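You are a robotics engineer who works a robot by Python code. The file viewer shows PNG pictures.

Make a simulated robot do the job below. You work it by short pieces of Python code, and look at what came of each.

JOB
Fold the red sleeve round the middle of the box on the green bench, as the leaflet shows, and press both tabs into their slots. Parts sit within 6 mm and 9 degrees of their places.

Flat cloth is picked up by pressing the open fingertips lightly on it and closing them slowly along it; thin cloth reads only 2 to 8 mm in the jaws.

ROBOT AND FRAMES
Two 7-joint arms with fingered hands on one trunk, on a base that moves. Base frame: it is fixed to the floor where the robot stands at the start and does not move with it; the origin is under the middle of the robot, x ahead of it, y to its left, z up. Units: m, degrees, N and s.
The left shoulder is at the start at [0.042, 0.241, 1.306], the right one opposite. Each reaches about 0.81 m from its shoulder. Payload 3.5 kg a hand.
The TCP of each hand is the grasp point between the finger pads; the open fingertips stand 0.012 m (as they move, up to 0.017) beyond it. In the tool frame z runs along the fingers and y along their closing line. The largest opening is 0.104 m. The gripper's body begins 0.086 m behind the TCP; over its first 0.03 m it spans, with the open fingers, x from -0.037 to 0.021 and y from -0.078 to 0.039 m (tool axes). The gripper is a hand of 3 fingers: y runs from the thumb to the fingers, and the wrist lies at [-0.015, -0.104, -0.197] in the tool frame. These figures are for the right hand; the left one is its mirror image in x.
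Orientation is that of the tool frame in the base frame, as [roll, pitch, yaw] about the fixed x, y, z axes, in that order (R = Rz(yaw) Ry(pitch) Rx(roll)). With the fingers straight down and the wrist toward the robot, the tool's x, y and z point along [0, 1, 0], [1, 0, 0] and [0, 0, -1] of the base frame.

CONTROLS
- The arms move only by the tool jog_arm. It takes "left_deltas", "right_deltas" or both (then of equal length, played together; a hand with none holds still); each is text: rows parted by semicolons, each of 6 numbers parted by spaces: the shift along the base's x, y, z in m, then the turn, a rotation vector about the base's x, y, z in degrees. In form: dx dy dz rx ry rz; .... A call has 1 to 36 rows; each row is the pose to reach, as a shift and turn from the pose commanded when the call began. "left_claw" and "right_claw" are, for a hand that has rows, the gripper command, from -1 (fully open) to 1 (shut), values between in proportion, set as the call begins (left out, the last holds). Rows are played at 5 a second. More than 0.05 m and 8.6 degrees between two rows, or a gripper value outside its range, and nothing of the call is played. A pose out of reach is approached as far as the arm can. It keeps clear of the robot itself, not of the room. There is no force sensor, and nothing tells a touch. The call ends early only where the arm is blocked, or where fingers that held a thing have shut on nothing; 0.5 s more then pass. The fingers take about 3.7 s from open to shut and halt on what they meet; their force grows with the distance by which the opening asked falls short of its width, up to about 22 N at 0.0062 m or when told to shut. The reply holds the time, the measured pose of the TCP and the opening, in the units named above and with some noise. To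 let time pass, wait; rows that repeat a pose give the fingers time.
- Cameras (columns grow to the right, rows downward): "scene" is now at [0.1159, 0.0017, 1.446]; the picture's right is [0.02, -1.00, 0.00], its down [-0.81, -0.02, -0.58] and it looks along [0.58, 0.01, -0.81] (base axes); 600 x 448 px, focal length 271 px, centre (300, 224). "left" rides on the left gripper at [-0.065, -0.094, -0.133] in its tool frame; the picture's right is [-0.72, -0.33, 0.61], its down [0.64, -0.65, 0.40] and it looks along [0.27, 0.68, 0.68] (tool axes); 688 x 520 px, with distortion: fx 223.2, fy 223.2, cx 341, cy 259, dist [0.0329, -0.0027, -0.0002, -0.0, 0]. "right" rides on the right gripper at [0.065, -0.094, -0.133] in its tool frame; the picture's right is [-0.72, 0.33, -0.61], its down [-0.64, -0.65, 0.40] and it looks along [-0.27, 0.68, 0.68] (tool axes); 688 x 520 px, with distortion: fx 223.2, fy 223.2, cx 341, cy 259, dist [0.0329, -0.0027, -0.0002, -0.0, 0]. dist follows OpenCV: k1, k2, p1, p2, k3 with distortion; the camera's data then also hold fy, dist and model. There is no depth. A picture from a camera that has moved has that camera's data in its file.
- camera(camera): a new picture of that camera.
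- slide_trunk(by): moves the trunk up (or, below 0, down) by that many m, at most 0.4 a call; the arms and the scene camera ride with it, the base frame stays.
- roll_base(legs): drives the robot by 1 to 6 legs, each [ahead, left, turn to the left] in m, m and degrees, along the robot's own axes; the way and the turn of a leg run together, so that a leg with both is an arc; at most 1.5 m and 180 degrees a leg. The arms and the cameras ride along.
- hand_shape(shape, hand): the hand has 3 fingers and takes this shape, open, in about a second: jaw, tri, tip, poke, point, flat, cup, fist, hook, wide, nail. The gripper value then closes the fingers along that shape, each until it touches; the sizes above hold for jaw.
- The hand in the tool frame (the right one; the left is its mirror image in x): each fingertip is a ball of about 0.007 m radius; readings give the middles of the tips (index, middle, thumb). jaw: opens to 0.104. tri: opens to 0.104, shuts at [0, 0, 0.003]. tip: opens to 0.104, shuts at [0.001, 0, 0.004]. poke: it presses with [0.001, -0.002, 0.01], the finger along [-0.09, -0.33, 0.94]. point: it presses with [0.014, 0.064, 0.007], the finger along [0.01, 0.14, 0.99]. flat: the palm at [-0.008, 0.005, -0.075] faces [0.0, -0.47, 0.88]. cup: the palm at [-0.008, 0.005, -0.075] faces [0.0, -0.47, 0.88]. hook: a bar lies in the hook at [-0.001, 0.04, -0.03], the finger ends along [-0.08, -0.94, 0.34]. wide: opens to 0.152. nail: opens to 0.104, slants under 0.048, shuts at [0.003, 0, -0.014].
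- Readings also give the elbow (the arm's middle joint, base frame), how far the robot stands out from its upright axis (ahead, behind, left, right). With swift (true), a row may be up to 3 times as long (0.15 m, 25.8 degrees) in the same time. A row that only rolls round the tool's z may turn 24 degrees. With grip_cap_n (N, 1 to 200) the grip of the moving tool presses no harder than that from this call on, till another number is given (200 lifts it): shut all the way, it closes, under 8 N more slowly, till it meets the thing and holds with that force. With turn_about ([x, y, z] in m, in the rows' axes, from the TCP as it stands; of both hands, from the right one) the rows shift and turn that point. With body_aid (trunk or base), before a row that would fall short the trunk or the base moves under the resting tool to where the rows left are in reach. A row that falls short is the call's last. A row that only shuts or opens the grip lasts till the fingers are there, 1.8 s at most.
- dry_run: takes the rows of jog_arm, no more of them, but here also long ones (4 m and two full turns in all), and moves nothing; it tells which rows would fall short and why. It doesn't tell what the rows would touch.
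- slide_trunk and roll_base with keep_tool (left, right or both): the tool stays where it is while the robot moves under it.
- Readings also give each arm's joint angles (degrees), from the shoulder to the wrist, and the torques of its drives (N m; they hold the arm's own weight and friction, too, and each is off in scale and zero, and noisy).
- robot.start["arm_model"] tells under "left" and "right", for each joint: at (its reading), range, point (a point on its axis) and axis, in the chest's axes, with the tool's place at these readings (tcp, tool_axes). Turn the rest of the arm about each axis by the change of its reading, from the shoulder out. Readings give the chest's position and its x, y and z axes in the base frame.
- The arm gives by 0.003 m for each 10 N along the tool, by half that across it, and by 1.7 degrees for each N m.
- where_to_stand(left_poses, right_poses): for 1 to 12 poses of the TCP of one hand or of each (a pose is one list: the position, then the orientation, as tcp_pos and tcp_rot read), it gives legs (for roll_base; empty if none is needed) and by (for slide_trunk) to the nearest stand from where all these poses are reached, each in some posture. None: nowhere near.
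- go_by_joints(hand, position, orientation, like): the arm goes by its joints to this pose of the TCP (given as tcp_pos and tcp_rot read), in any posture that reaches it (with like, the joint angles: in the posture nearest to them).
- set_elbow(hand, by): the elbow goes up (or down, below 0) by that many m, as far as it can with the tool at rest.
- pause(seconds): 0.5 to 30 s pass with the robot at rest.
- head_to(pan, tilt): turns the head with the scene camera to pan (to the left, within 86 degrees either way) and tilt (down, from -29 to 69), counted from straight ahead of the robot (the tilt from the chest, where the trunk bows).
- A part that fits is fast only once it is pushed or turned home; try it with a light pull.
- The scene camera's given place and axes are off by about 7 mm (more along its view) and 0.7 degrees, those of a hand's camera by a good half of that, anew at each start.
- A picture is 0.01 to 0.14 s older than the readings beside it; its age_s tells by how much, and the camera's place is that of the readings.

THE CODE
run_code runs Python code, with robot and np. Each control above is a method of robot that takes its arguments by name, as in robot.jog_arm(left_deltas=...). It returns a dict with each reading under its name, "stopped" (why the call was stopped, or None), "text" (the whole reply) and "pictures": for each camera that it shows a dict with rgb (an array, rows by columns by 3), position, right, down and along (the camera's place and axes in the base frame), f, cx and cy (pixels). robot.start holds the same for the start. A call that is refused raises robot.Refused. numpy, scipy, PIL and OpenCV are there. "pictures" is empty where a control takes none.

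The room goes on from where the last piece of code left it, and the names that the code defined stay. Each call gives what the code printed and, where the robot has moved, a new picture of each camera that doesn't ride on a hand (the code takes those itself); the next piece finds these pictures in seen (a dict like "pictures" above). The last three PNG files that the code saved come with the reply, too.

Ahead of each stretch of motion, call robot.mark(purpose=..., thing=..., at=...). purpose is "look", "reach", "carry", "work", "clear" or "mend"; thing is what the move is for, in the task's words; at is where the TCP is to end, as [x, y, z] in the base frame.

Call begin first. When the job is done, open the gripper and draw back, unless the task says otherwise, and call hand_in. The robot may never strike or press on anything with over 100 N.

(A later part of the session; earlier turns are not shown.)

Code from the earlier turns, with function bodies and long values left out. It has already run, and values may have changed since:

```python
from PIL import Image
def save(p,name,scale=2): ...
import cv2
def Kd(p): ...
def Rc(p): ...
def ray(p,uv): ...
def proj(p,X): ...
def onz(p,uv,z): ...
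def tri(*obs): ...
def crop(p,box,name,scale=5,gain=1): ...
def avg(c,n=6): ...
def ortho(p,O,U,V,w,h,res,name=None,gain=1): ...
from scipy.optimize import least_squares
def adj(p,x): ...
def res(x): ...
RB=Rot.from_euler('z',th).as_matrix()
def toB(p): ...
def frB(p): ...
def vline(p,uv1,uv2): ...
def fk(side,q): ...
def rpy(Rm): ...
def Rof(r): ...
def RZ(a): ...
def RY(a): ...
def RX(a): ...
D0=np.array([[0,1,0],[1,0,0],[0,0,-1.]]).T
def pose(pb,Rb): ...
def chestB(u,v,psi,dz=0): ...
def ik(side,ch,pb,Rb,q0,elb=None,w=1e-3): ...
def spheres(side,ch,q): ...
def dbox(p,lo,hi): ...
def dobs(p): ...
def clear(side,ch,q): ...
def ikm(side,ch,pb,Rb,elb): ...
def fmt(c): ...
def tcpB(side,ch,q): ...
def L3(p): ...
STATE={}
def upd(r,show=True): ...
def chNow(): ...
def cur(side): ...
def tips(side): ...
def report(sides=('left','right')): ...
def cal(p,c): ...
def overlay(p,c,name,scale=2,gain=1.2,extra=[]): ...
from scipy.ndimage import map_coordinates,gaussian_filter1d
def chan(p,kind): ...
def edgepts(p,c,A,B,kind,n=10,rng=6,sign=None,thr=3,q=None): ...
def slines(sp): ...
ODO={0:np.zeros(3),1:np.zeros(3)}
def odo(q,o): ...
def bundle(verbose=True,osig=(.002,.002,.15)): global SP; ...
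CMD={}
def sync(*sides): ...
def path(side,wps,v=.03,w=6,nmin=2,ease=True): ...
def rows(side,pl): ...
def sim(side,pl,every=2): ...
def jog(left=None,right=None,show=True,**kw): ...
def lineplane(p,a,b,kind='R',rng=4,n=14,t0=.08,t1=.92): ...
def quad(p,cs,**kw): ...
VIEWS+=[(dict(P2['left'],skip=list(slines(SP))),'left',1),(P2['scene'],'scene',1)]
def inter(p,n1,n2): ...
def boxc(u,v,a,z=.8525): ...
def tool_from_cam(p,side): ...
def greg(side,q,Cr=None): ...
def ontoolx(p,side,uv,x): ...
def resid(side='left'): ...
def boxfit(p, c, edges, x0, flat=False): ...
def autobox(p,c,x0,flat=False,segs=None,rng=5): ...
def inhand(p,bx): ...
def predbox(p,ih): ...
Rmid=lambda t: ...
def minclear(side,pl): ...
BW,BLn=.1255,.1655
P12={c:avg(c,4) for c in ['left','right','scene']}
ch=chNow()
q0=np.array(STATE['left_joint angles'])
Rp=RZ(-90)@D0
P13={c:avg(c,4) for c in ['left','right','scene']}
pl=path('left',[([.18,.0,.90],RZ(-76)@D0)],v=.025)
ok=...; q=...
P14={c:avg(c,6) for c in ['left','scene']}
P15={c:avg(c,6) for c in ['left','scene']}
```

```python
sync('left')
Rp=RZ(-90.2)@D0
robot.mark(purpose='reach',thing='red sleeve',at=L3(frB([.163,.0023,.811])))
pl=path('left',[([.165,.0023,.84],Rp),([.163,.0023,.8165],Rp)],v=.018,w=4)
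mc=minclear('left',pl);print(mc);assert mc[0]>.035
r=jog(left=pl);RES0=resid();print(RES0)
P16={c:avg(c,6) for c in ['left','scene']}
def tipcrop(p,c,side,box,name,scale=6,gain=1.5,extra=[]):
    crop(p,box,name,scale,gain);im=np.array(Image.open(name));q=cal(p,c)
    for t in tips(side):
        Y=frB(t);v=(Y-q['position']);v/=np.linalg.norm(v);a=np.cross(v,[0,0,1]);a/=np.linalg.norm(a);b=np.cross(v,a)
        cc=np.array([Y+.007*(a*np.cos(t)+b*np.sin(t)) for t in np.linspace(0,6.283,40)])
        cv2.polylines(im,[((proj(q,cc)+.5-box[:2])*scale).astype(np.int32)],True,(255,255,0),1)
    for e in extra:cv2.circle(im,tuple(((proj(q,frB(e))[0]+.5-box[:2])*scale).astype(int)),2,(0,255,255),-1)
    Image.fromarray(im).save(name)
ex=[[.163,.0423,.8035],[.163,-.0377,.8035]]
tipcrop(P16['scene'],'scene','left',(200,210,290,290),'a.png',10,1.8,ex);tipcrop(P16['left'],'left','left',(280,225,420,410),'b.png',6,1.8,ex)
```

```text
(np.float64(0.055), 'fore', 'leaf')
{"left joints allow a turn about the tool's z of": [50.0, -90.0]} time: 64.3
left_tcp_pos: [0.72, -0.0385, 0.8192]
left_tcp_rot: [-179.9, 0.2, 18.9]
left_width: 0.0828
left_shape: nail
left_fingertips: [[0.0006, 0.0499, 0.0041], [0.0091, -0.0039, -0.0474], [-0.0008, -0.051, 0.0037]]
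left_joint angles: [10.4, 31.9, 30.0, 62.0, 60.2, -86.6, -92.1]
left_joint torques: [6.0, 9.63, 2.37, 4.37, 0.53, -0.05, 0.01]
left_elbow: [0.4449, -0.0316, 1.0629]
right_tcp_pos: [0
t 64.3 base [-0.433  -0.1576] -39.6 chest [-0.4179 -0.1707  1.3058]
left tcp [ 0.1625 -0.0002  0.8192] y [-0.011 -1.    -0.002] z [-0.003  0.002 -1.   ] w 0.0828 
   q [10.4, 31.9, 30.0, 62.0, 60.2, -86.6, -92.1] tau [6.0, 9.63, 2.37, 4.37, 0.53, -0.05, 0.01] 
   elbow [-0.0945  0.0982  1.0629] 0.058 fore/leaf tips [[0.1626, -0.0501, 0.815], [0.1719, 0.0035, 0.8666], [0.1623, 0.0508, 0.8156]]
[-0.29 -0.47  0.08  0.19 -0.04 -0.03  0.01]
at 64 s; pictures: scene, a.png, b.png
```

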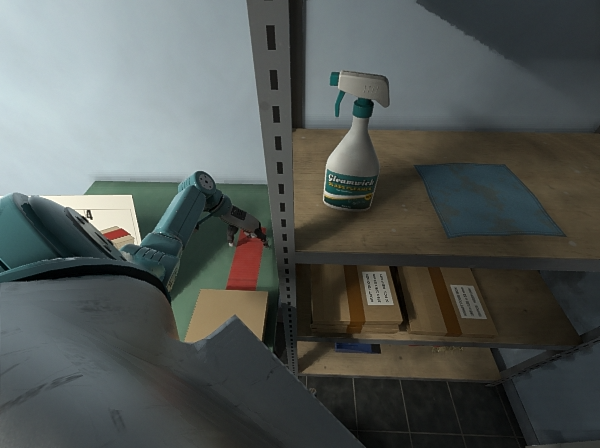

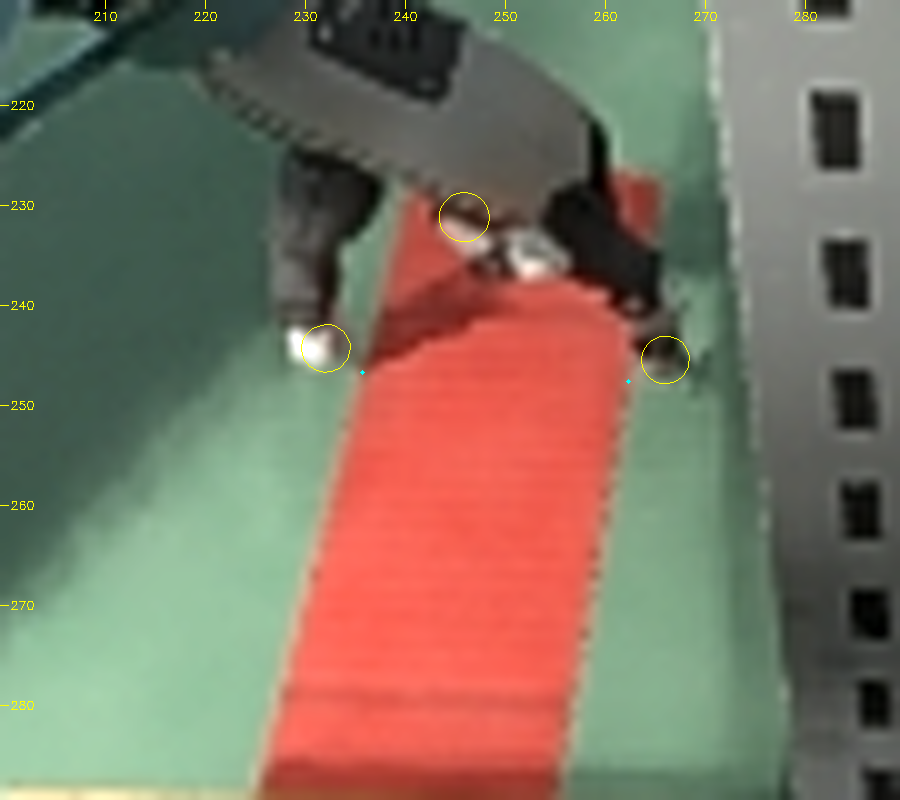

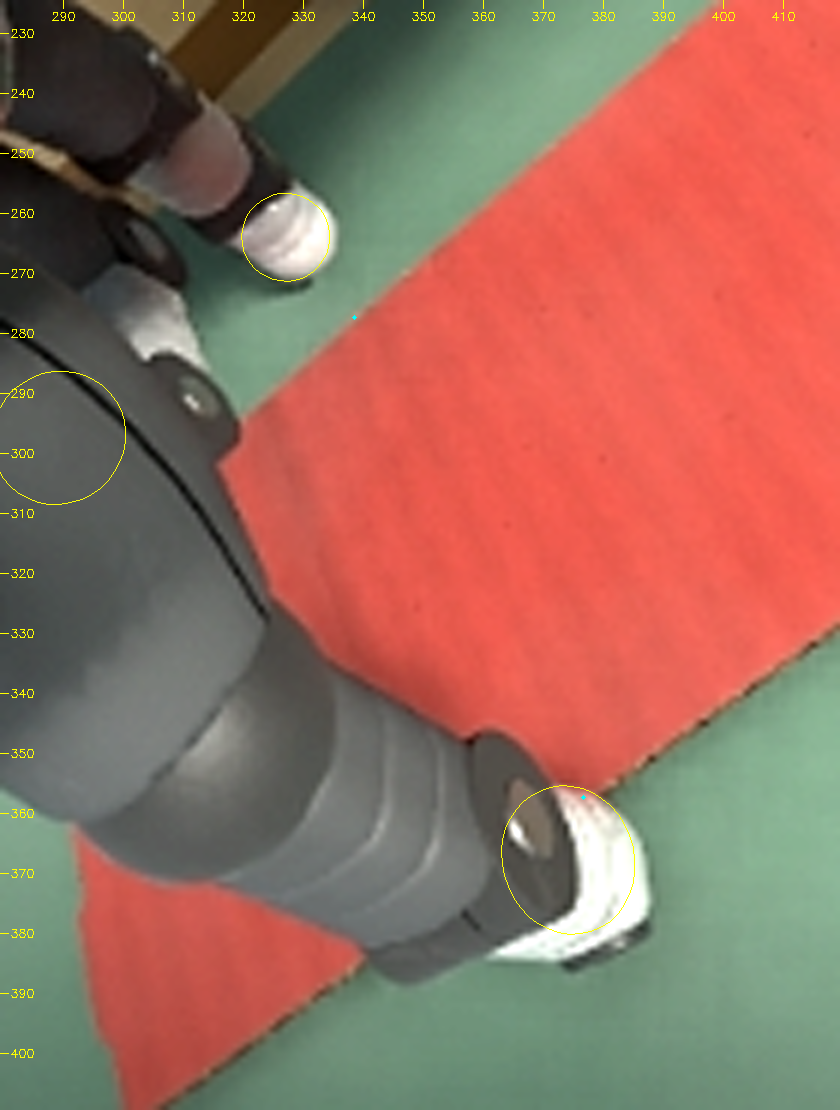

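```python
def force(side='left',base=None):
    q=STATE[side+'_joint angles'];p_,Rm,Pj,Aj=fk(side,q);Cr=chNow()[1]
    J=-np.cross(Aj,p_-Pj)@Cr.T;w=1/np.array([.3,.3,.25,.2,.1,.1,.05])
    d=resid(side)-(RES0 if base is None else base)
    return np.round(np.linalg.lstsq(J*w[:,None],d*w,rcond=None)[0],1)
def jog(left=None,right=None,show=True,**kw):
    a=dict(kw)
    for s,pl in(('left',left),('right',right)):
        if pl is not None:a[s+'_deltas']=rows(s,pl)
    r=upd(robot.jog_arm(**a),False);ss=[]
    for s,pl in(('left',left),('right',right)):
        if pl is not None:
            CMD[s]=(np.array(pl[-1][0]),pl[-1][1]);ss.append(s)
    if r['stopped']:sync(*ss)
    ex=[k for k in r if k not in robot.start and 'allow a turn' not in k]
    if ex:print({k:r[k] for k in ex})
    if show:report(ss)
    return r
pl=path('left',[(CMD['left'][0]+[0,.0015,-.004],None),(CMD['left'][0]+[0,.0015,-.0095],None)],v=.003,ease=False)
r=jog(left=pl);print(resid(),force(),STATE['left_fingertips'])
P17={c:avg(c,6) for c in ['left']}
print(tool_from_cam(P16['left'],'left')[0],tool_from_cam(P17['left'],'left')[0])
tipcrop(P17['left'],'left','left',(280,225,420,410),'b.png',6,1.8,ex)
```

```text
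t 65.6 base [-0.4331 -0.1576] -39.6 chest [-0.4178 -0.1717  1.3069]
left tcp [0.1631 0.0028 0.8091] y [-0.011 -1.     0.005] z [ 0.002 -0.005 -1.   ] w 0.0867 
   q [11.1, 32.0, 29.8, 59.2, 60.5, -85.4, -94.1] tau [5.21, 8.18, 1.0, 2.82, -0.2, 0.49, -0.14] 
   elbow [-0.0946  0.0992  1.0638] 0.056 palm/bench tips [[0.1619, -0.0482, 0.805], [0.1721, 0.0069, 0.8565], [0.1625, 0.0557, 0.8054]]
[-1.16 -1.96 -1.22 -1.33 -0.77  0.53 -0.14] [-2.1  0.7  7.8] [[-0.0006, 0.051, 0.0044], [0.0091, -0.0039, -0.0474], [-0.0011, -0.0529, 0.0034]]
[0.1619 0.0029 0.8185] [0.1625 0.0035 0.8101]
at 66 s; pictures: scene, b.png
```

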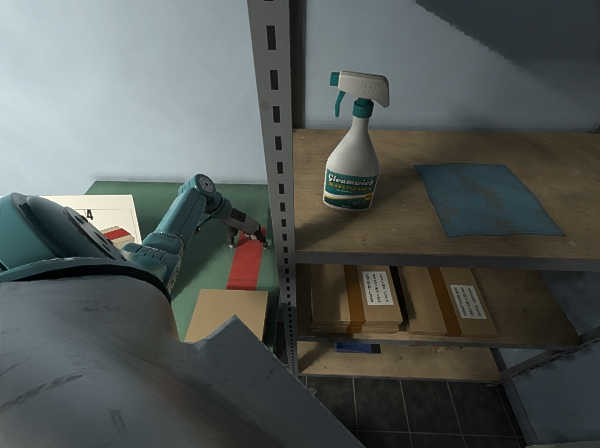

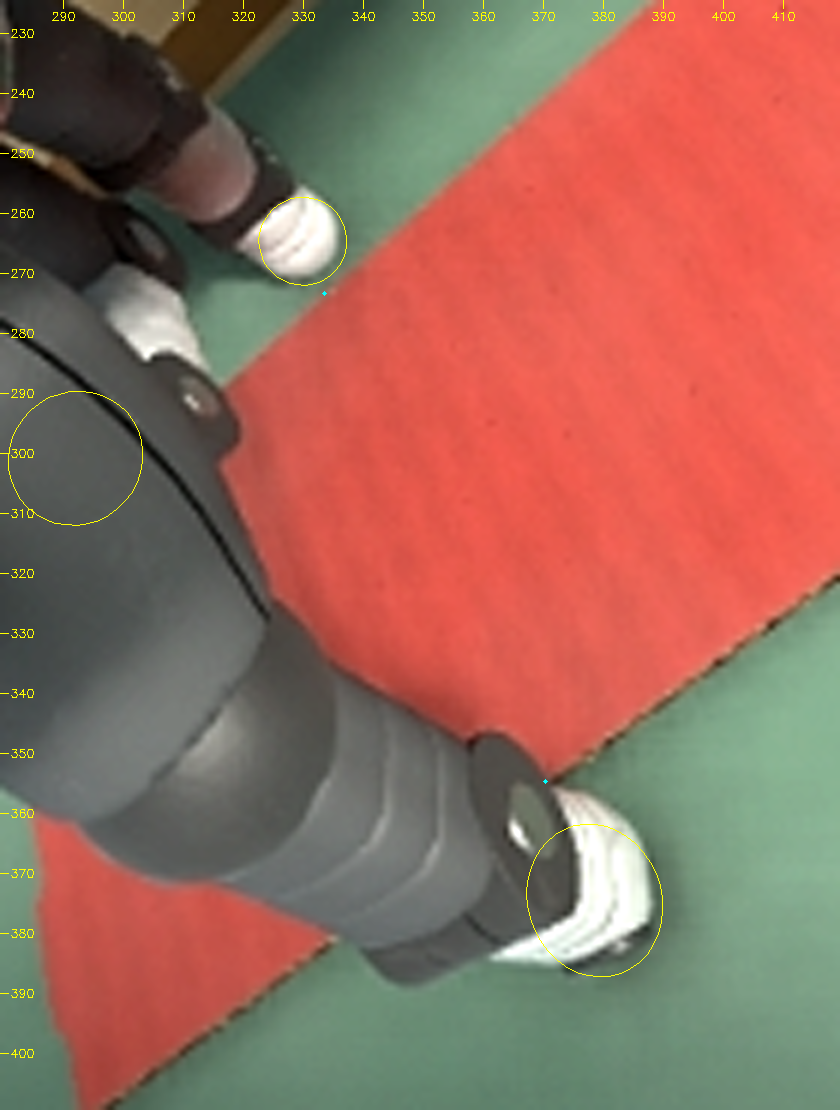

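```python
pl=[(CMD['left'][0]+[0,-.001,-.001*k/4],CMD['left'][1]) for k in range(1,5)]
r=jog(left=pl,left_claw=1,grip_cap_n=10);print(resid(),force(),STATE['left_fingertips'])
P18={c:avg(c,6) for c in ['left','scene']}
print(tool_from_cam(P18['left'],'left')[0])
tipcrop(P18['left'],'left','left',(280,225,420,410),'b.png',6,1.5,ex);tipcrop(P18['scene'],'scene','left',(200,210,290,290),'a.png',10,1.8,ex)
```

```text
t 68.1 base [-0.433  -0.1576] -39.6 chest [-0.4173 -0.1719  1.3068]
left tcp [0.164  0.001  0.8077] y [-0.011 -1.    -0.007] z [ 0.     0.007 -1.   ] w 0.0635 
   q [11.3, 31.9, 29.3, 58.9, 59.9, -84.9, -94.0] tau [5.57, 8.78, 1.33, 3.73, 0.33, 0.15, -0.02] 
   elbow [-0.092   0.0962  1.0634] 0.052 palm/bench tips [[0.1645, -0.0387, 0.8107], [0.1722, 0.0054, 0.8635], [0.1633, 0.0396, 0.8111]]
[-0.84 -1.31 -0.88 -0.42 -0.23  0.19 -0.02] [-0.6  0.9  3.5] [[0.0009, 0.0397, -0.0033], [0.0081, -0.0049, -0.0558], [-0.0011, -0.0386, -0.0031]]
[0.1632 0.0023 0.8074]
at 68 s; pictures: scene, b.png, a.png
```

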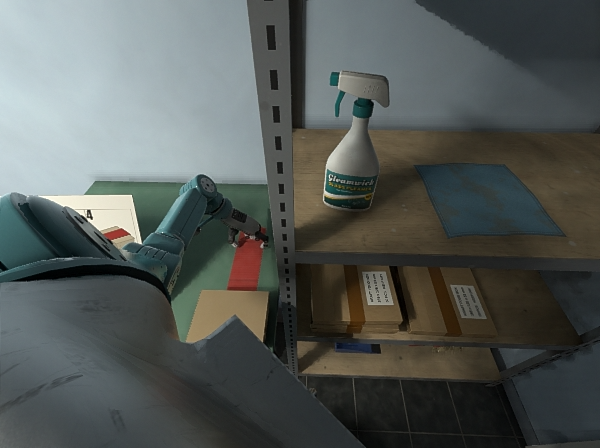

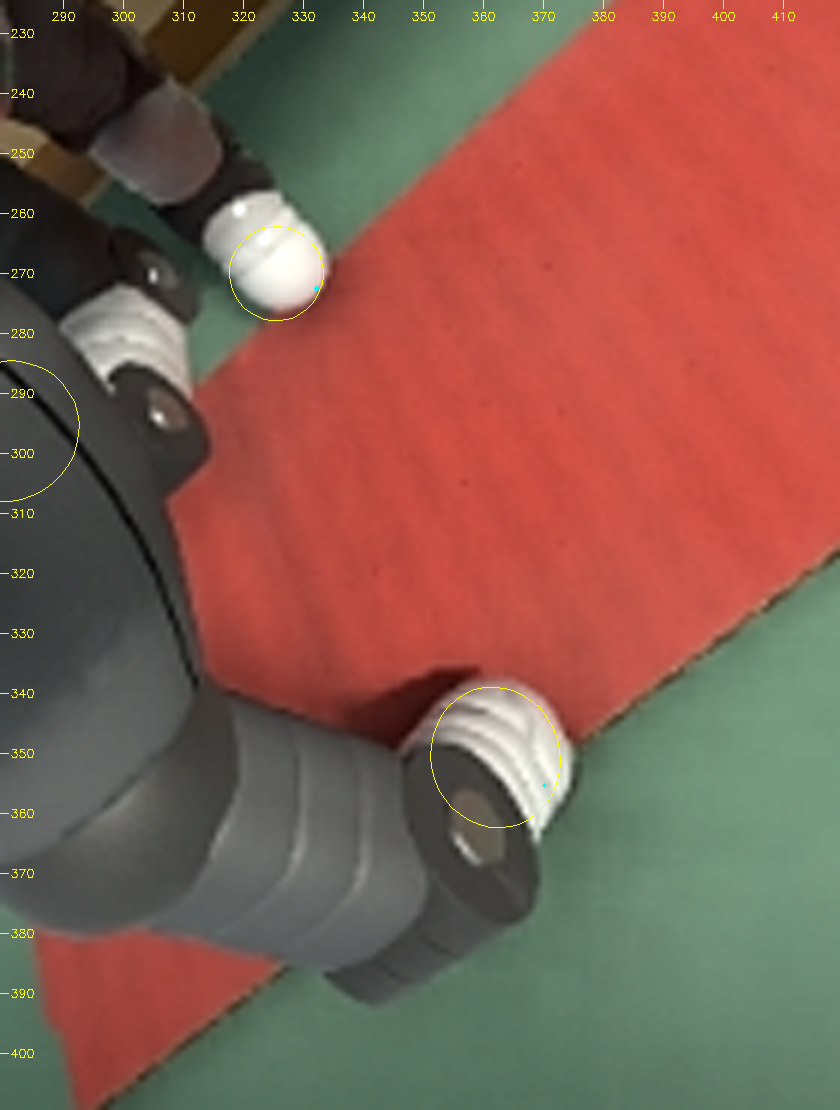

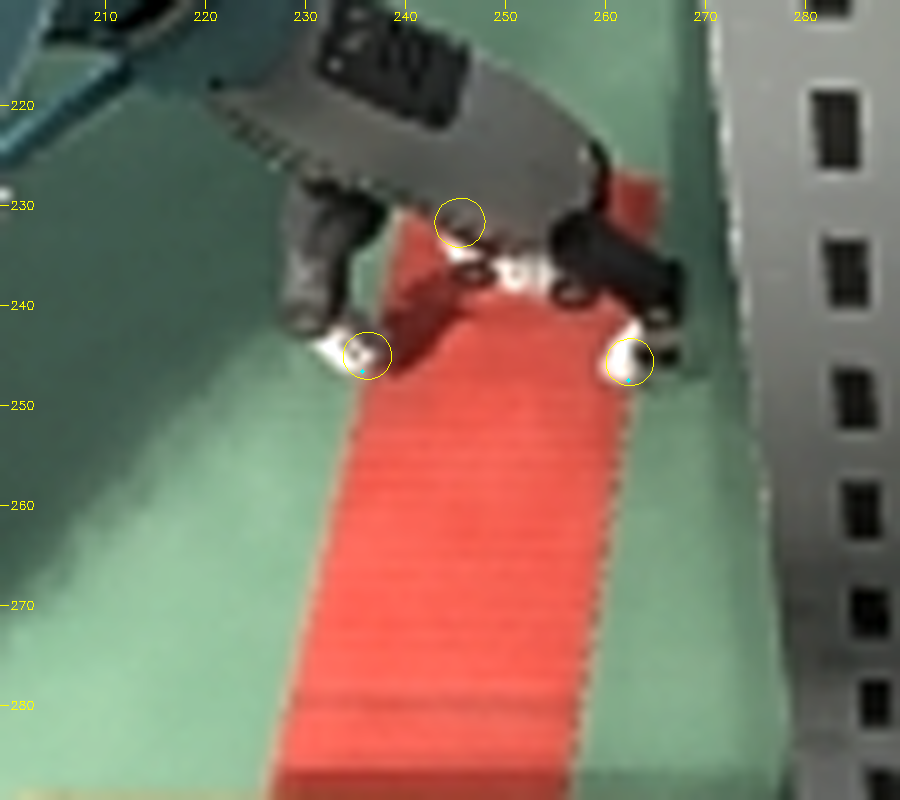

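```python
C1=np.array([-.0044,.003,.8015])
G0=(CMD['left'][0].copy(),CMD['left'][1].copy())
def arc(a,G=None,C=None):
    G=G or G0;C=C1 if C is None else C
    return (C+RY(-a)@(G[0]-C),RY(-a)@G[1])
robot.mark(purpose='work',thing='red sleeve',at=L3(frB(arc(80)[0])))
r=jog(left=[arc(a) for a in(.5,1.5,3,4.5,6)]);print(resid(),force(),STATE['left_fingertips'])
P19={c:avg(c,3) for c in ['left','scene']}
save(P19['left'],'b.png');tipcrop(P19['scene'],'scene','left',(180,200,300,340),'a.png',7,1.8,ex)
```

```text
t 69.4 base [-0.433  -0.1576] -39.6 chest [-0.4179 -0.1718  1.3059]
left tcp [0.1621 0.0015 0.8224] y [-0.008 -1.    -0.009] z [ 0.103  0.008 -0.995] w 0.0635 
   q [5.0, 29.6, 32.6, 70.9, 60.4, -83.4, -92.2] tau [5.87, 9.21, 2.31, 4.33, 0.57, 0.12, -0.04] 
   elbow [-0.1225  0.1052  1.0508] 0.056 fore/leaf tips [[0.1611, -0.0384, 0.8254], [0.1651, 0.0039, 0.8812], [0.161, 0.0401, 0.8257]]
[ 0.46 -0.55 -0.14  0.05  0.    0.04 -0.04] [-0.7  0.7  0.6] [[-0.0003, 0.0399, -0.0034], [0.009, -0.003, -0.0582], [-0.0011, -0.0386, -0.0031]]
at 69 s; pictures: scene, b.png, a.png
```

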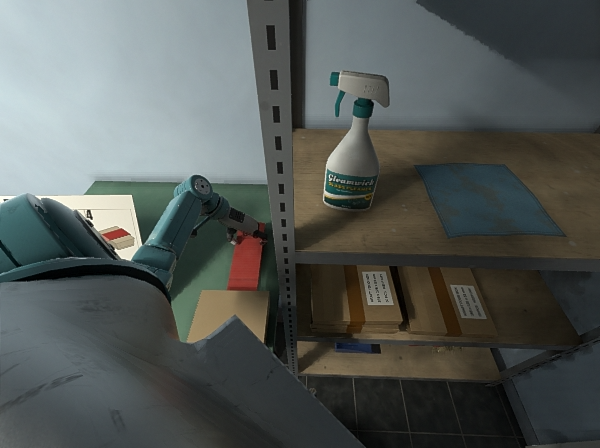

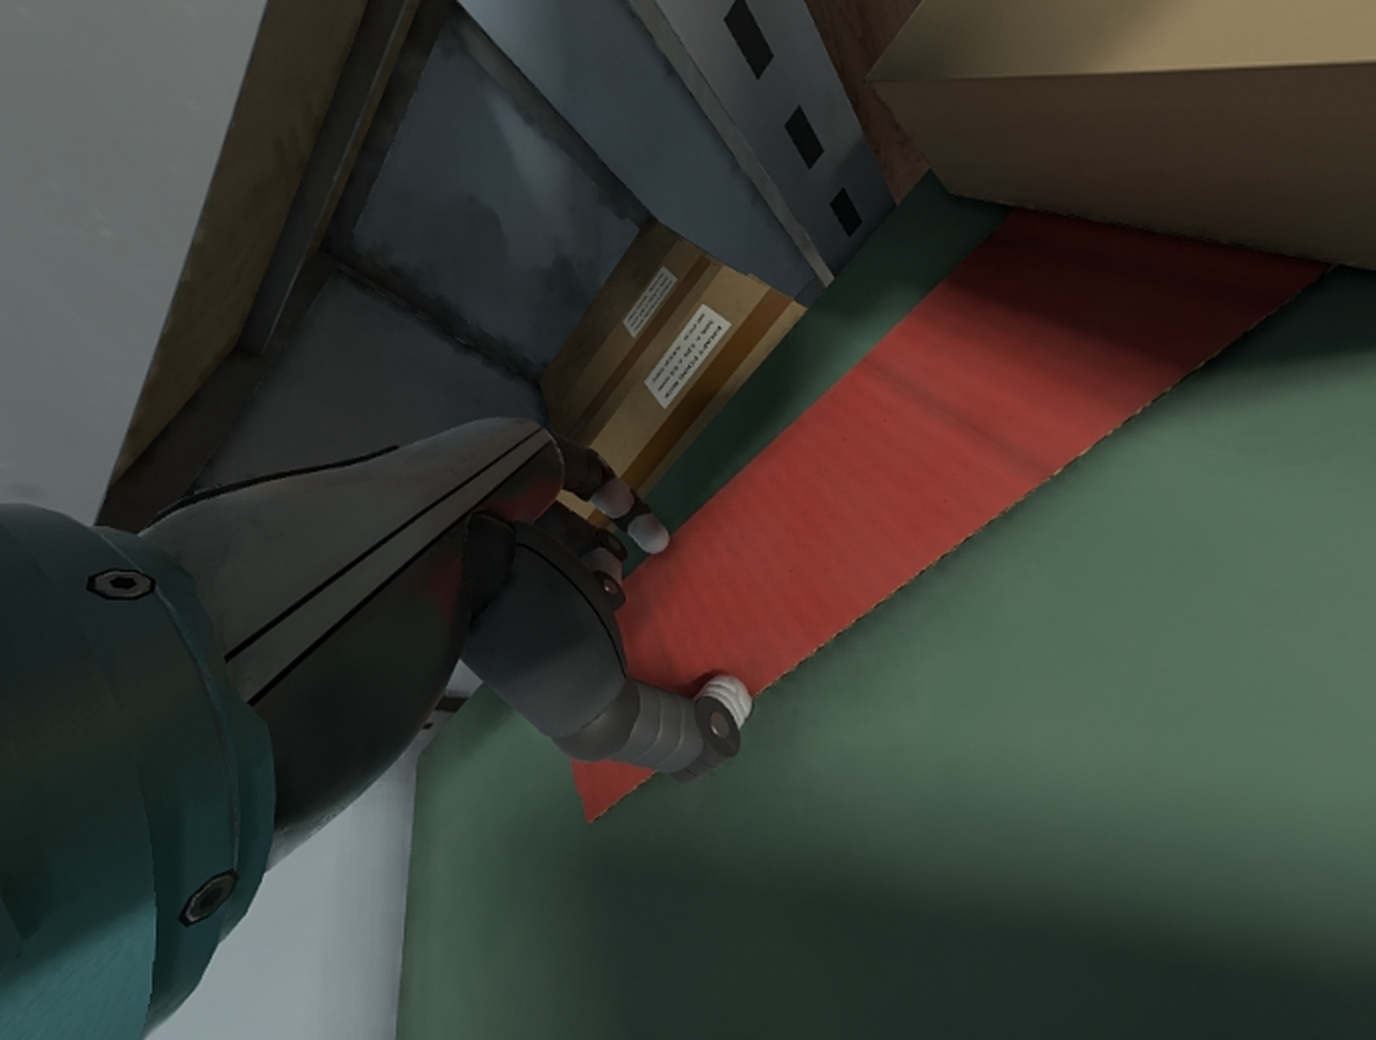

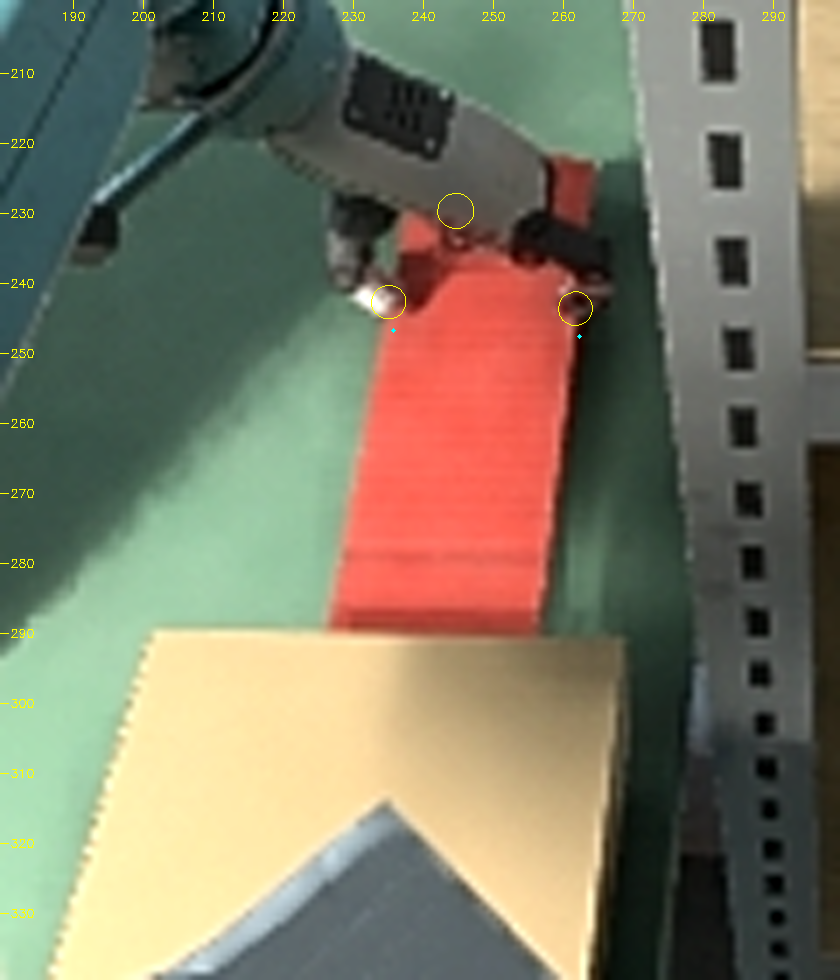

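```python
sim('left',[arc(a) for a in range(10,96,5)],2)
r=jog(left=[arc(a) for a in(8,11.5,16,21,26,31,35.5,38.5,40)]);print(resid(),force(),STATE['left_fingertips'])
P20={c:avg(c,3) for c in ['left','scene']}
L1,L2_,L3_,L4=.1487,.0569,.1341,.056
def chain(x):
    # x: u,v,yaw,pitch,a1,a2,a3 -> list of (origin,R,length)
    R0=RZ(x[2])@RY(-x[3]);o=np.array([x[0],x[1],.8015+L1*np.sin(np.radians(x[3]))]);out=[(o-R0@[L1,0,0],R0,L1)];Rm=R0
    for a,l in zip(x[4:],(L2_,L3_,L4)):
        Rm=Rm@RY(-a);out.append((o,Rm,l));o=o+Rm@[l,0,0]
    return out
def camq(p,c): return odo(cal(p,c),ODO[max(ODO)])
def drawchain(p,c,x,name,box=None,scale=2,gain=1.4,bxp=None):
    box=box or (0,0,p['rgb'].shape[1],p['rgb'].shape[0])
    crop(p,box,name,scale,gain);im=np.array(Image.open(name));q=camq(p,c)
    def seg(A,B,col):
        uv=(proj(q,frB(np.linspace(A,B,14)))+.5-box[:2])*scale
        for w in uv:
            if abs(w).max()<5000:cv2.circle(im,tuple(w.astype(int)),1,col,-1)
    for o,Rm,l in chain(x):
        cs=[o+Rm@v for v in([0,.04,0],[l,.04,0],[l,-.04,0],[0,-.04,0])]
        for i in range(4):seg(cs[i],cs[(i+1)%4],(255,255,0))
    if bxp is not None:
        cs=boxc(*bxp)
        for i in range(4):seg(cs[i],cs[(i+1)%4],(0,255,255))
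    Image.fromarray(im).save(name)
x=[-.0044,.003,-.25,0,39,0,0]
drawchain(P20['left'],'left',x,'b.png',bxp=(-.0707,.0033,-.2,.856));drawchain(P20['scene'],'scene',x,'a.png',(150,170,310,370),5,bxp=(-.0707,.0033,-.2,.856))
```

```text
0 [0.16  0.003 0.835] [  1.  28.  35.  78.  61. -82. -92.] 0.0 [-0.139  0.112  1.045] 0.054 fore/leaf
  2 [0.151 0.003 0.863] [ -6.  23.  39.  93.  60. -78. -93.] 0.0 [-0.18   0.121  1.035] 0.052 wrist/leaf
  4 [0.138 0.003 0.889] [-13.  18.  43. 105.  60. -74. -96.] 0.0 [-0.224  0.122  1.029] 0.061 wrist/leaf
  6 [0.121 0.003 0.913] [ -19.   11.   46.  115.   61.  -68. -102.] 0.0 [-0.27   0.118  1.026] 0.068 palm/shelf
  8 [0.1   0.003 0.933] [ -24.    3.   47.  122.   64.  -61. -112.] 0.0 [-0.318  0.108  1.03 ] 0.068 palm/shelf
  10 [0.075 0.003 0.949] [ -30.   -5.   48.  127.   72.  -53. -127.] 0.0 [-0.366  0.093  1.041] 0.068 palm/shelf
  12 [0.049 0.003 0.96 ] [ -35.  -13.   47.  128.   85.  -47. -149.] 0.0 [-0.409  0.074  1.058] 0.070 palm/shelf
  14 [0.02  0.003 0.967] [ -33.  -23.   52.  126.  100.  -53. -172.] 0.0044 [-0.433  0.027  1.065] 0.081 palm/shelf
  16 [-0.009  0.003  0.969] [ -22.  -23.   68.  122.  104.  -71. -172.] 0.0579 [-0.397  0.002  1.041] 0.101 palm/shelf
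  17 [-0.023  0.003  0.968] [  26.  -23.  126.  116.   88. -115. -172.] 0.0757 [-0.239 -0.133  1.033] 0.077 cam/bench
every row is in reach
left fingertips at the last pose, as now bent (base frame): [[0.555, -0.138, 0.967], [0.488, -0.117, 0.972], [0.529, -0.064, 0.967]]
t 71.6 base [-0.433  -0.1576] -39.6 chest [-0.4179 -0.1718  1.3056]
left tcp [0.1215 0.0001 0.9144] y [-0.002 -1.    -0.008] z [ 0.641  0.005 -0.767] w 0.0635 
   q [-20.1, 12.5, 43.7, 115.5, 60.9, -65.5, -100.0] tau [0.51, 6.31, 2.06, 4.54, 0.55, 0.58, -0.02] 
   elbow [-0.2709  0.1265  1.0326] 0.065 palm/shelf tips [[0.119, -0.0398, 0.9165], [0.0911, 0.0028, 0.9648], [0.1193, 0.0392, 0.9167]]
[ 0.25  0.55 -0.45 -0.02  0.07  0.05 -0.02] [-1.7  1.3  1. ] [[-0.0003, 0.0399, -0.0034], [0.009, -0.003, -0.0582], [-0.0005, -0.0391, -0.003]]
at 72 s; pictures: scene, b.png, a.png
```

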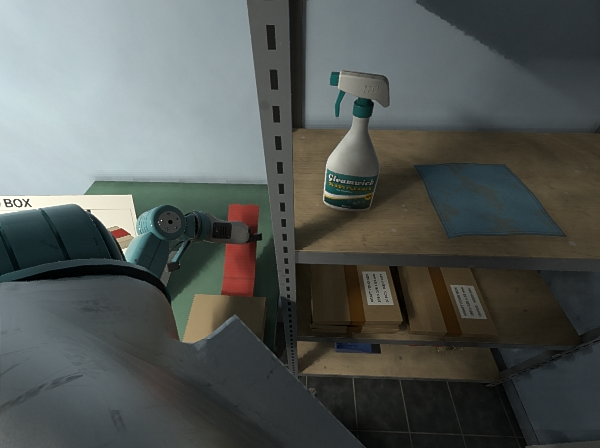

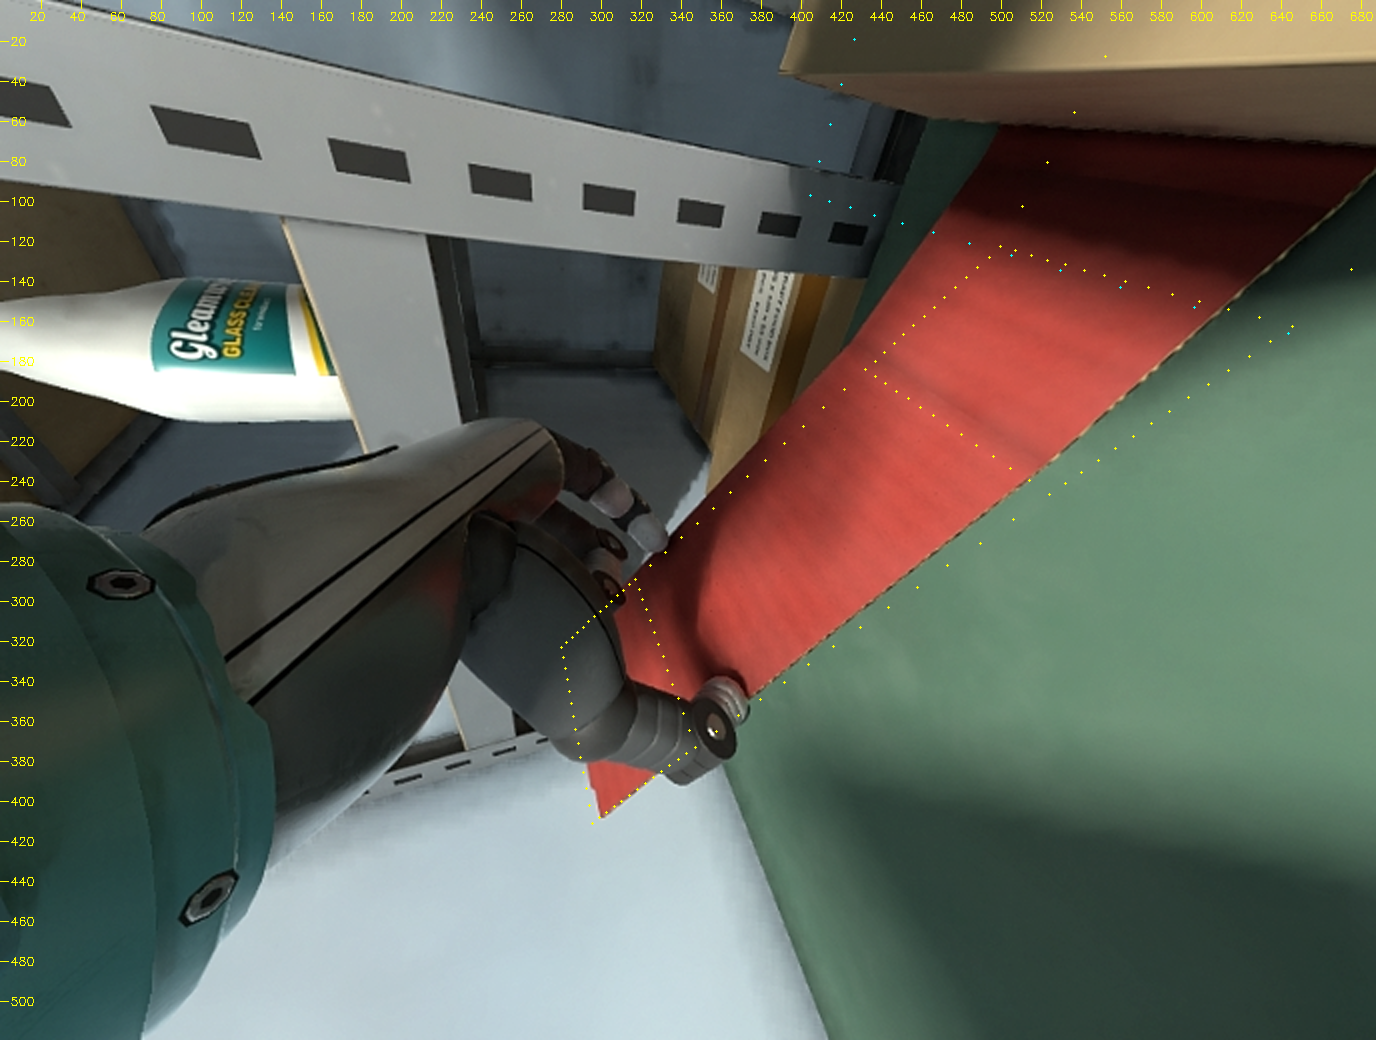

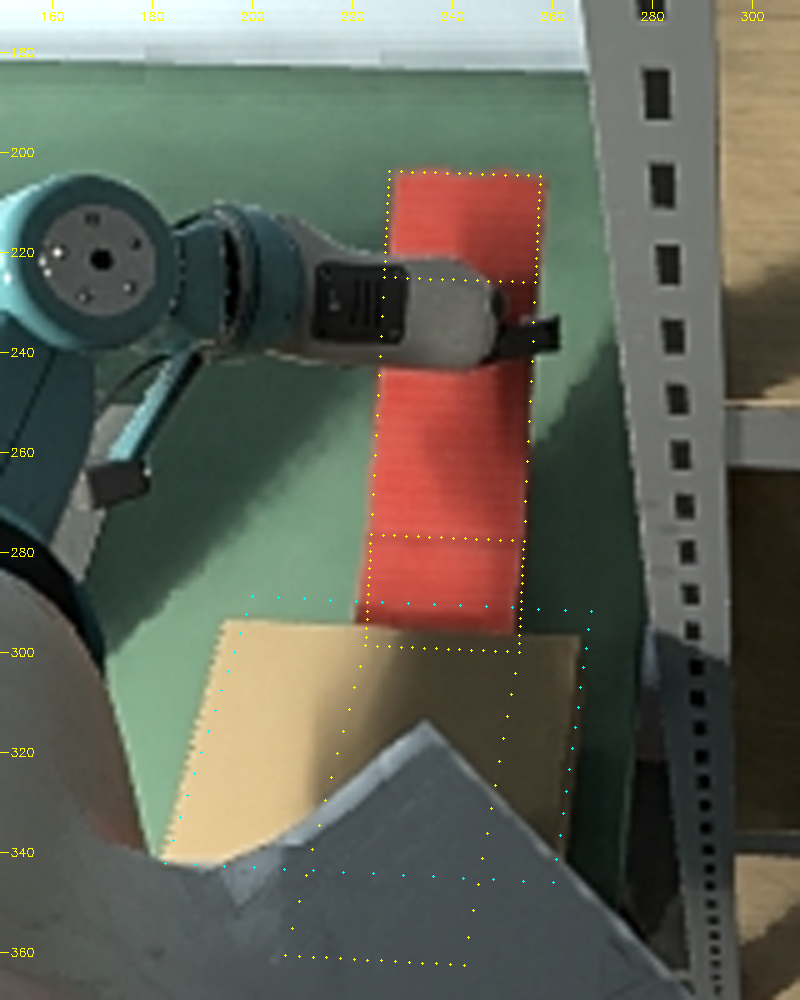

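```python
def linefit(p,a,b,kind='red',rng=4,n=12):
    ch=chan(p,kind);a=np.array(a,float);b=np.array(b,float);d=(b-a)/np.linalg.norm(b-a);nn=np.array([-d[1],d[0]]);s=np.arange(-rng,rng+.01,.1);o=[]
    for t in np.linspace(.08,.92,n):
        c=a+(b-a)*t
        if rng==0:o.append(c);continue
        pr=np.mean([map_coordinates(ch,[(c+k*d)[1]+s*nn[1],(c+k*d)[0]+s*nn[0]],order=1,mode='nearest') for k in(-1,0,1)],0)
        o.append(c+nn*s[np.abs(gaussian_filter1d(pr,8,order=1,mode='nearest')).argmax()])
    return o
def cedge(x,k):
    o,Rm,l=chain(x)[int(k[1])-1]
    return {'L':(o+Rm@[0,.04,0],o+Rm@[l,.04,0]),'R':(o+Rm@[0,-.04,0],o+Rm@[l,-.04,0]),'E':(o+Rm@[l,.04,0],o+Rm@[l,-.04,0]),'S':(o+Rm@[0,.04,0],o+Rm@[0,-.04,0])}[k[0]]
def boxon(x,b):
    o,Rm,l=chain(x)[0];return [o+Rm@(np.array([L1-.0676+b[0],b[1],.054])+RZ(b[2])@[i*BW/2,j*BLn/2,0]) for i,j in((1,-1),(-1,-1),(-1,1),(1,1))]
def chainfit(obs,x0,b0=(0,0,0),sig=(.05,.05,20,30,60,60,60,.02,.02,10)):
    D=[]
    for p,c,k,a,b,kind,rng in obs:
        q=camq(p,c);D.append((k,toB(q['position']),np.array([RB.T@ray(q,uv) for uv in linefit(p,a,b,kind,rng,6)]),q['f']))
    z0=np.concatenate([x0,b0])
    def res(z,det=False):
        r=[(z-z0)/sig]
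        for k,o,rs,f in D:
            if k[0]=='B':
                cs=boxon(z[:7],z[7:]);i='RNLF'.index(k[1]);A,B=cs[i],cs[(i+1)%4]
            else:A,B=cedge(z[:7],k)
            n=np.cross(A-o,B-o);e=rs@n/np.linalg.norm(n)*f;r.append(e)
            if det:print(k,np.round(e[[0,-1]],1),end=' ')
        return np.concatenate(r)
    s=least_squares(res,z0,loss='soft_l1',x_scale=sig);res(s.x,True);print()
    return s.x[:7],s.x[7:]
l_,s_=P20['left'],P20['scene']
obs=[(l_,'left','L3',(380,345),(528,227),'red',3),(l_,'left','L2',(535,222),(655,114),'red',3),(l_,'left','L1',(665,105),(686,87),'red',3),
(l_,'left','R3',(338,266),(420,178),'red',3),(l_,'left','R2',(432,162),(483,88),'red',3),(l_,'left','R1',(487,83),(500,65),'red',3),(l_,'left','L4',(301,407),(326,388),'red',3),
(l_,'left','E2',(427,175),(527,224),'red',0),(l_,'left','E1',(490,85),(655,108),'red',0),(l_,'left','BF',(395,36),(680,31),'R',3),
(s_,'scene','E4',(229,204),(258,205.3),'red',1),(s_,'scene','L3',(225,245),(222.5,276),'red',2),(s_,'scene','R3',(256.5,245),(254,277),'red',2),
(s_,'scene','BF',(195,293.7),(219,294.7),'R',2),(s_,'scene','BF',(254,296.3),(265,296.7),'R',2),(s_,'scene','BL',(194,295),(183,338),'red',2),(s_,'scene','BR',(265,298),(262,338),'red',2)]
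x,b=chainfit(obs,[-.01,.003,0,8,20,10,0]);print(x,b,chain(x)[0][0])
l_,s_=P19['left'],P19['scene']
obs=[(l_,'left','L3',(380,345),(522,238),'red',3),(l_,'left','L2',(530,233),(645,147),'red',3),(l_,'left','R3',(338,266),(432,179),'red',3),(l_,'left','R2',(436,175),(498,114),'red',3),(l_,'left','E2',(436,179),(522,235),'red',0),(l_,'left','BF',(436,39),(680,32),'R',3),
(s_,'scene','BF',(202,290),(225,290.3),'R',2),(s_,'scene','BL',(201,291),(188,333),'red',2),(s_,'scene','BR',(268.7,292),(266,338),'red',2),(s_,'scene','L3',(234,247),(227,288),'red',2),(s_,'scene','R3',(261.5,248),(257,288),'red',2)]
x_,b_=chainfit(obs,[-.004,.003,0,0,5,0,0]);print(x_,b_)
```

```text
L3 [-0.1 -0.4] L2 [-0.4 -0. ] L1 [-0.1 -0.2] R3 [0.4 0.2] R2 [0.2 0.3] R1 [0.3 0.2] L4 [-0.1 -0. ] E2 [-1.   6.1] E1 [-0.8 -0.8] BF [ 0.6 -0.1] E4 [-0.4 -0.2] L3 [0.5 0.7] R3 [0.4 0.8] BF [-0.2 -0.3] BF [-0.4 -0.5] BL [-0.6 -0.7] BR [ 0.3 -1. ] 
[-0.0231  0.0025 -0.3387 10.3589 11.2483 11.4524  0.8052] [ 0.0034 -0.0019 -0.1369] [-0.1693  0.0034  0.8015]
L3 [-0.1 -0.2] L2 [-0.2  0.1] R3 [ 0.2 -0.1] R2 [0.1 0.3] E2 [ 1.2 -1.1] BF [ 0.2 -0.6] BF [0.5 0.3] BL [-0.3 -0.3] BR [ 0.1 -0.6] L3 [-0.1 -0. ] R3 [0.1 0. ] 
[-0.0072 -0.0023  1.2463  0.902   4.0555  1.362   0.    ] [ 0.0056  0.0014 -0.3626]
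at 72 s; pictures: none, as the robot has not moved
```

```python
sync('right')
PK=np.array([.0016,.0003,.0034])  # poke ball centre in the right tool frame
def pokepose(c,Rm): return (np.array(c)-Rm@PK,Rm)
for yaw,tl in [(50,35),(65,35),(40,35)]:
    Rr=RZ(yaw)@RY(-tl)@D0
    plr=path('right',[([-.15,-.27,1.0],RZ(5)@RY(-15)@D0),pokepose([-.11,-.09,.92],RZ(yaw-8)@RY(-tl+5)@D0),pokepose([-.105,-.056,.885],Rr)],v=.04,w=7.5)
    print(yaw,len(plr));sim('right',plr,3)
```

```text
50 17
  0 [-0.249 -0.54   1.051] [  15.   -1.  -11.  141.   -5. -115.    6.] 0.0 [-0.481 -0.415  1.014] 0.207 palm/shelf
  3 [-0.208 -0.442  1.039] [   7.   -4.  -28.  142.   -8. -105.    6.] 0.0 [-0.5   -0.371  1.007] 0.169 palm/shelf
  6 [-0.171 -0.339  1.018] [  2.  -4. -44. 136. -10. -89.   5.] 0.0 [-0.522 -0.346  1.004] 0.136 palm/shelf
  9 [-0.142 -0.24   0.991] [  1.  -3. -55. 126.  -6. -72.   2.] 0.0 [-0.528 -0.343  1.004] 0.114 palm/shelf
  12 [-0.12  -0.143  0.953] [  7.  -2. -64. 109.  10. -51.  -6.] 0.0 [-0.509 -0.361  1.005] 0.099 palm/shelf
  15 [-0.106 -0.067  0.898] [ 22.  -4. -79.  84.  38. -23. -22.] 0.0 [-0.447 -0.394  1.023] 0.092 palm/shelf
  16 [-0.105 -0.059  0.888] [ 26.  -5. -84.  79.  46. -16. -25.] 0.0 [-0.431 -0.402  1.031] 0.093 palm/shelf
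right hand would fall short: row 6, 7, 8, 9, 10, 11, 12, 13, 14, 15, 16, 17 (row 6: the arm would meet the robot's body; short by 0.021 m and 3.0 degrees; another posture of the arm reaches the last pose; with body_aid the robot looks for a place from which the rows are in reach)
right fingertips at the last pose, as now bent (base frame): [[0.498, -0.136, 0.918], [0.515, -0.14, 0.918], [0.47, -0.228, 0.852]]
65 19
  0 [-0.248 -0.538  1.05 ] [  15.   -1.  -11.  141.   -5. -115.    6.] 0.0 [-0.482 -0.414  1.014] 0.206 palm/shelf
  3 [-0.206 -0.433  1.035] [   6.   -4.  -30.  142.  -10. -104.    7.] 0.0 [-0.503 -0.367  1.006] 0.167 palm/shelf
  6 [-0.169 -0.331  1.015] [  2.  -4. -46. 135. -11. -89.   6.] 0.0 [-0.522 -0.344  1.004] 0.134 palm/shelf
  9 [-0.143 -0.245  0.993] [  2.  -2. -55. 126.  -4. -74.   2.] 0.0 [-0.525 -0.349  1.004] 0.115 palm/shelf
  12 [-0.126 -0.176  0.969] [  9.  -0. -60. 115.  16. -59.  -9.] 0.0 [-0.505 -0.379  1.006] 0.102 palm/shelf
  15 [-0.113 -0.11   0.934] [ 22.  -2. -69.  95.  44. -42. -29.] 0.0 [-0.454 -0.408  1.022] 0.090 palm/shelf
  18 [-0.104 -0.059  0.888] [ 28. -10. -77.  69.  86. -33. -71.] 0.0 [-0.408 -0.39   1.041] 0.085 palm/shelf
right hand would fall short: row 6, 7, 8, 9, 10, 11, 12, 13, 14, 15, 16, 17, 18, 19 (row 6: the arm would meet the robot's body; short by 0.03 m and 5.0 degrees; another posture of the arm reaches the last pose; with body_aid the robot looks for a place from which the rows are in reach)
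right fingertips at the last pose, as now bent (base frame): [[0.486, -0.134, 0.918], [0.503, -0.134, 0.918], [0.483, -0.23, 0.852]]
40 16
  0 [-0.248 -0.54   1.051] [  15.   -1.  -11.  141.   -5. -115.    6.] 0.0 [-0.481 -0.416  1.015] 0.206 palm/shelf
  3 [-0.206 -0.44   1.039] [   7.   -4.  -28.  142.   -8. -104.    6.] 0.0 [-0.5   -0.371  1.007] 0.168 palm/shelf
  6 [-0.168 -0.332  1.016] [  2.  -4. -45. 136. -10. -88.   5.] 0.0 [-0.523 -0.346  1.004] 0.134 palm/shelf
  9 [-0.138 -0.224  0.986] [  0.  -3. -57. 124.  -7. -69.   3.] 0.0 [-0.53  -0.337  1.004] 0.112 palm/shelf
  12 [-0.115 -0.117  0.939] [  4.  -4. -67. 104.   0. -44.  -1.] 0.0 [-0.515 -0.34   1.006] 0.098 palm/shelf
  15 [-0.106 -0.059  0.888] [ 14.  -6. -78.  83.  16. -19.  -7.] 0.0 [-0.471 -0.365  1.014] 0.098 palm/shelf
right hand would fall short: row 6, 7, 8, 9, 10, 11, 12, 13, 14, 15, 16 (row 6: the arm would meet the robot's body; short by 0.026 m and 4.0 degrees; another posture of the arm reaches the last pose; with body_aid the robot looks for a place from which the rows are in reach)
right fingertips at the last pose, as now bent (base frame): [[0.506, -0.138, 0.918], [0.521, -0.146, 0.918], [0.462, -0.225, 0.852]]
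at 72 s; pictures: scene
```

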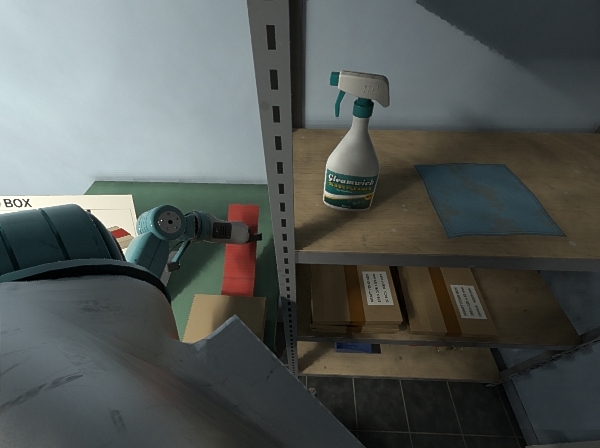

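```python
for yaw,tl in [(50,35),(50,20),(60,25),(65,35)]:
  for via,vy,vt in [([-.13,-.36,1.02],25,0),([-.11,-.30,1.0],35,10),([-.11,-.30,.93],30,10)]:
    Rr=RZ(yaw)@RY(-tl)@D0
    plr=path('right',[(via,RZ(vy)@RY(-vt)@D0),pokepose([-.105,-.11,.92],RZ(yaw-4)@RY(-tl+5)@D0),pokepose([-.105,-.056,.885],Rr)],v=.04,w=7.5)
    print(yaw,tl,via,len(plr),fmt(minclear('right',plr)),robot.dry_run(right_deltas=rows('right',plr))['text'][:150].split('\n')[0])
q0=np.array(STATE['right_joint angles']);ch=chNow()
for elb in[(0,-1,-1),(0,-1,-.5)]:
    qh,e=ik('right',ch,*pokepose([-.105,-.07,.92],RZ(50)@RY(-30)@D0),[26,20,-84,79,46,-16,-25],elb);print(qh,e)
    for t in np.linspace(0,1,7):
        q=q0+(qh-q0)*t;print(*tcpB('right',ch,q),fmt(clear('right',ch,q)))
```

```text
50 35 [-0.13, -0.36, 1.02] 19 0.079 palm/shelf every row is in reach
50 35 [-0.11, -0.3, 1.0] 19 0.072 palm/shelf every row is in reach
50 35 [-0.11, -0.3, 0.93] 18 0.073 palm/shelf every row is in reach
50 20 [-0.13, -0.36, 1.02] 19 0.069 palm/shelf every row is in reach
50 20 [-0.11, -0.3, 1.0] 19 0.070 palm/shelf every row is in reach
50 20 [-0.11, -0.3, 0.93] 18 0.070 palm/shelf every row is in reach
60 25 [-0.13, -0.36, 1.02] 19 0.072 palm/shelf every row is in reach
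60 25 [-0.11, -0.3, 1.0] 19 0.072 palm/shelf every row is in reach
60 25 [-0.11, -0.3, 0.93] 18 0.072 palm/shelf every row is in reach
65 35 [-0.13, -0.36, 1.02] 19 0.077 palm/shelf every row is in reach
65 35 [-0.11, -0.3, 1.0] 19 0.072 palm/shelf every row is in reach
65 35 [-0.11, -0.3, 0.93] 18 0.072 palm/shelf every row is in reach
[ 36.3254  -3.699  -89.6953  89.18    29.4866 -25.6338   3.6362] 1.290604463475555e-08
[-0.2555 -0.5537  1.0507] [-0.4815 -0.4219  1.0155] 0.213 palm/shelf
[-0.1584 -0.4976  1.058 ] [-0.4638 -0.4246  1.0212] 0.123 palm/shelf
[-0.0862 -0.4095  1.0586] [-0.4477 -0.4267  1.0274] 0.059 palm/shelf
[-0.0481 -0.306   1.0468] [-0.4335 -0.4286  1.0337] 0.027 palm/shelf
[-0.0443 -0.2057  1.0194] [-0.4211 -0.4305  1.0402] 0.027 palm/shelf
[-0.0671 -0.1244  0.9769] [-0.4102 -0.4329  1.0466] 0.049 palm/shelf
[-0.105  -0.0725  0.9228] [-0.4008 -0.4362  1.053 ] 0.087 palm/shelf
[ 45.7809  -4.4498 -99.377   89.1836  17.5311 -21.4962  27.1361] 9.57340276478475e-10
[-0.2555 -0.5537  1.0507] [-0.4815 -0.4219  1.0155] 0.213 palm/shelf
[-0.1486 -0.4976  1.0708] [-0.4572 -0.4283  1.0242] 0.117 palm/shelf
[-0.0699 -0.405   1.0833] [-0.4353 -0.4337  1.0341] 0.049 palm/shelf
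[-0.0301 -0.2951  1.0773] [-0.4159 -0.4387  1.0449] 0.016 palm/shelf
[-0.0292 -0.1905  1.0469] [-0.399  -0.4437  1.0563] 0.018 palm/shelf
[-0.0586 -0.1117  0.9929] [-0.3843 -0.4493  1.068 ] 0.044 palm/shelf
[-0.105  -0.0725  0.9228] [-0.3715 -0.4559  1.0803] 0.087 palm/shelf
at 72 s; pictures: scene
```

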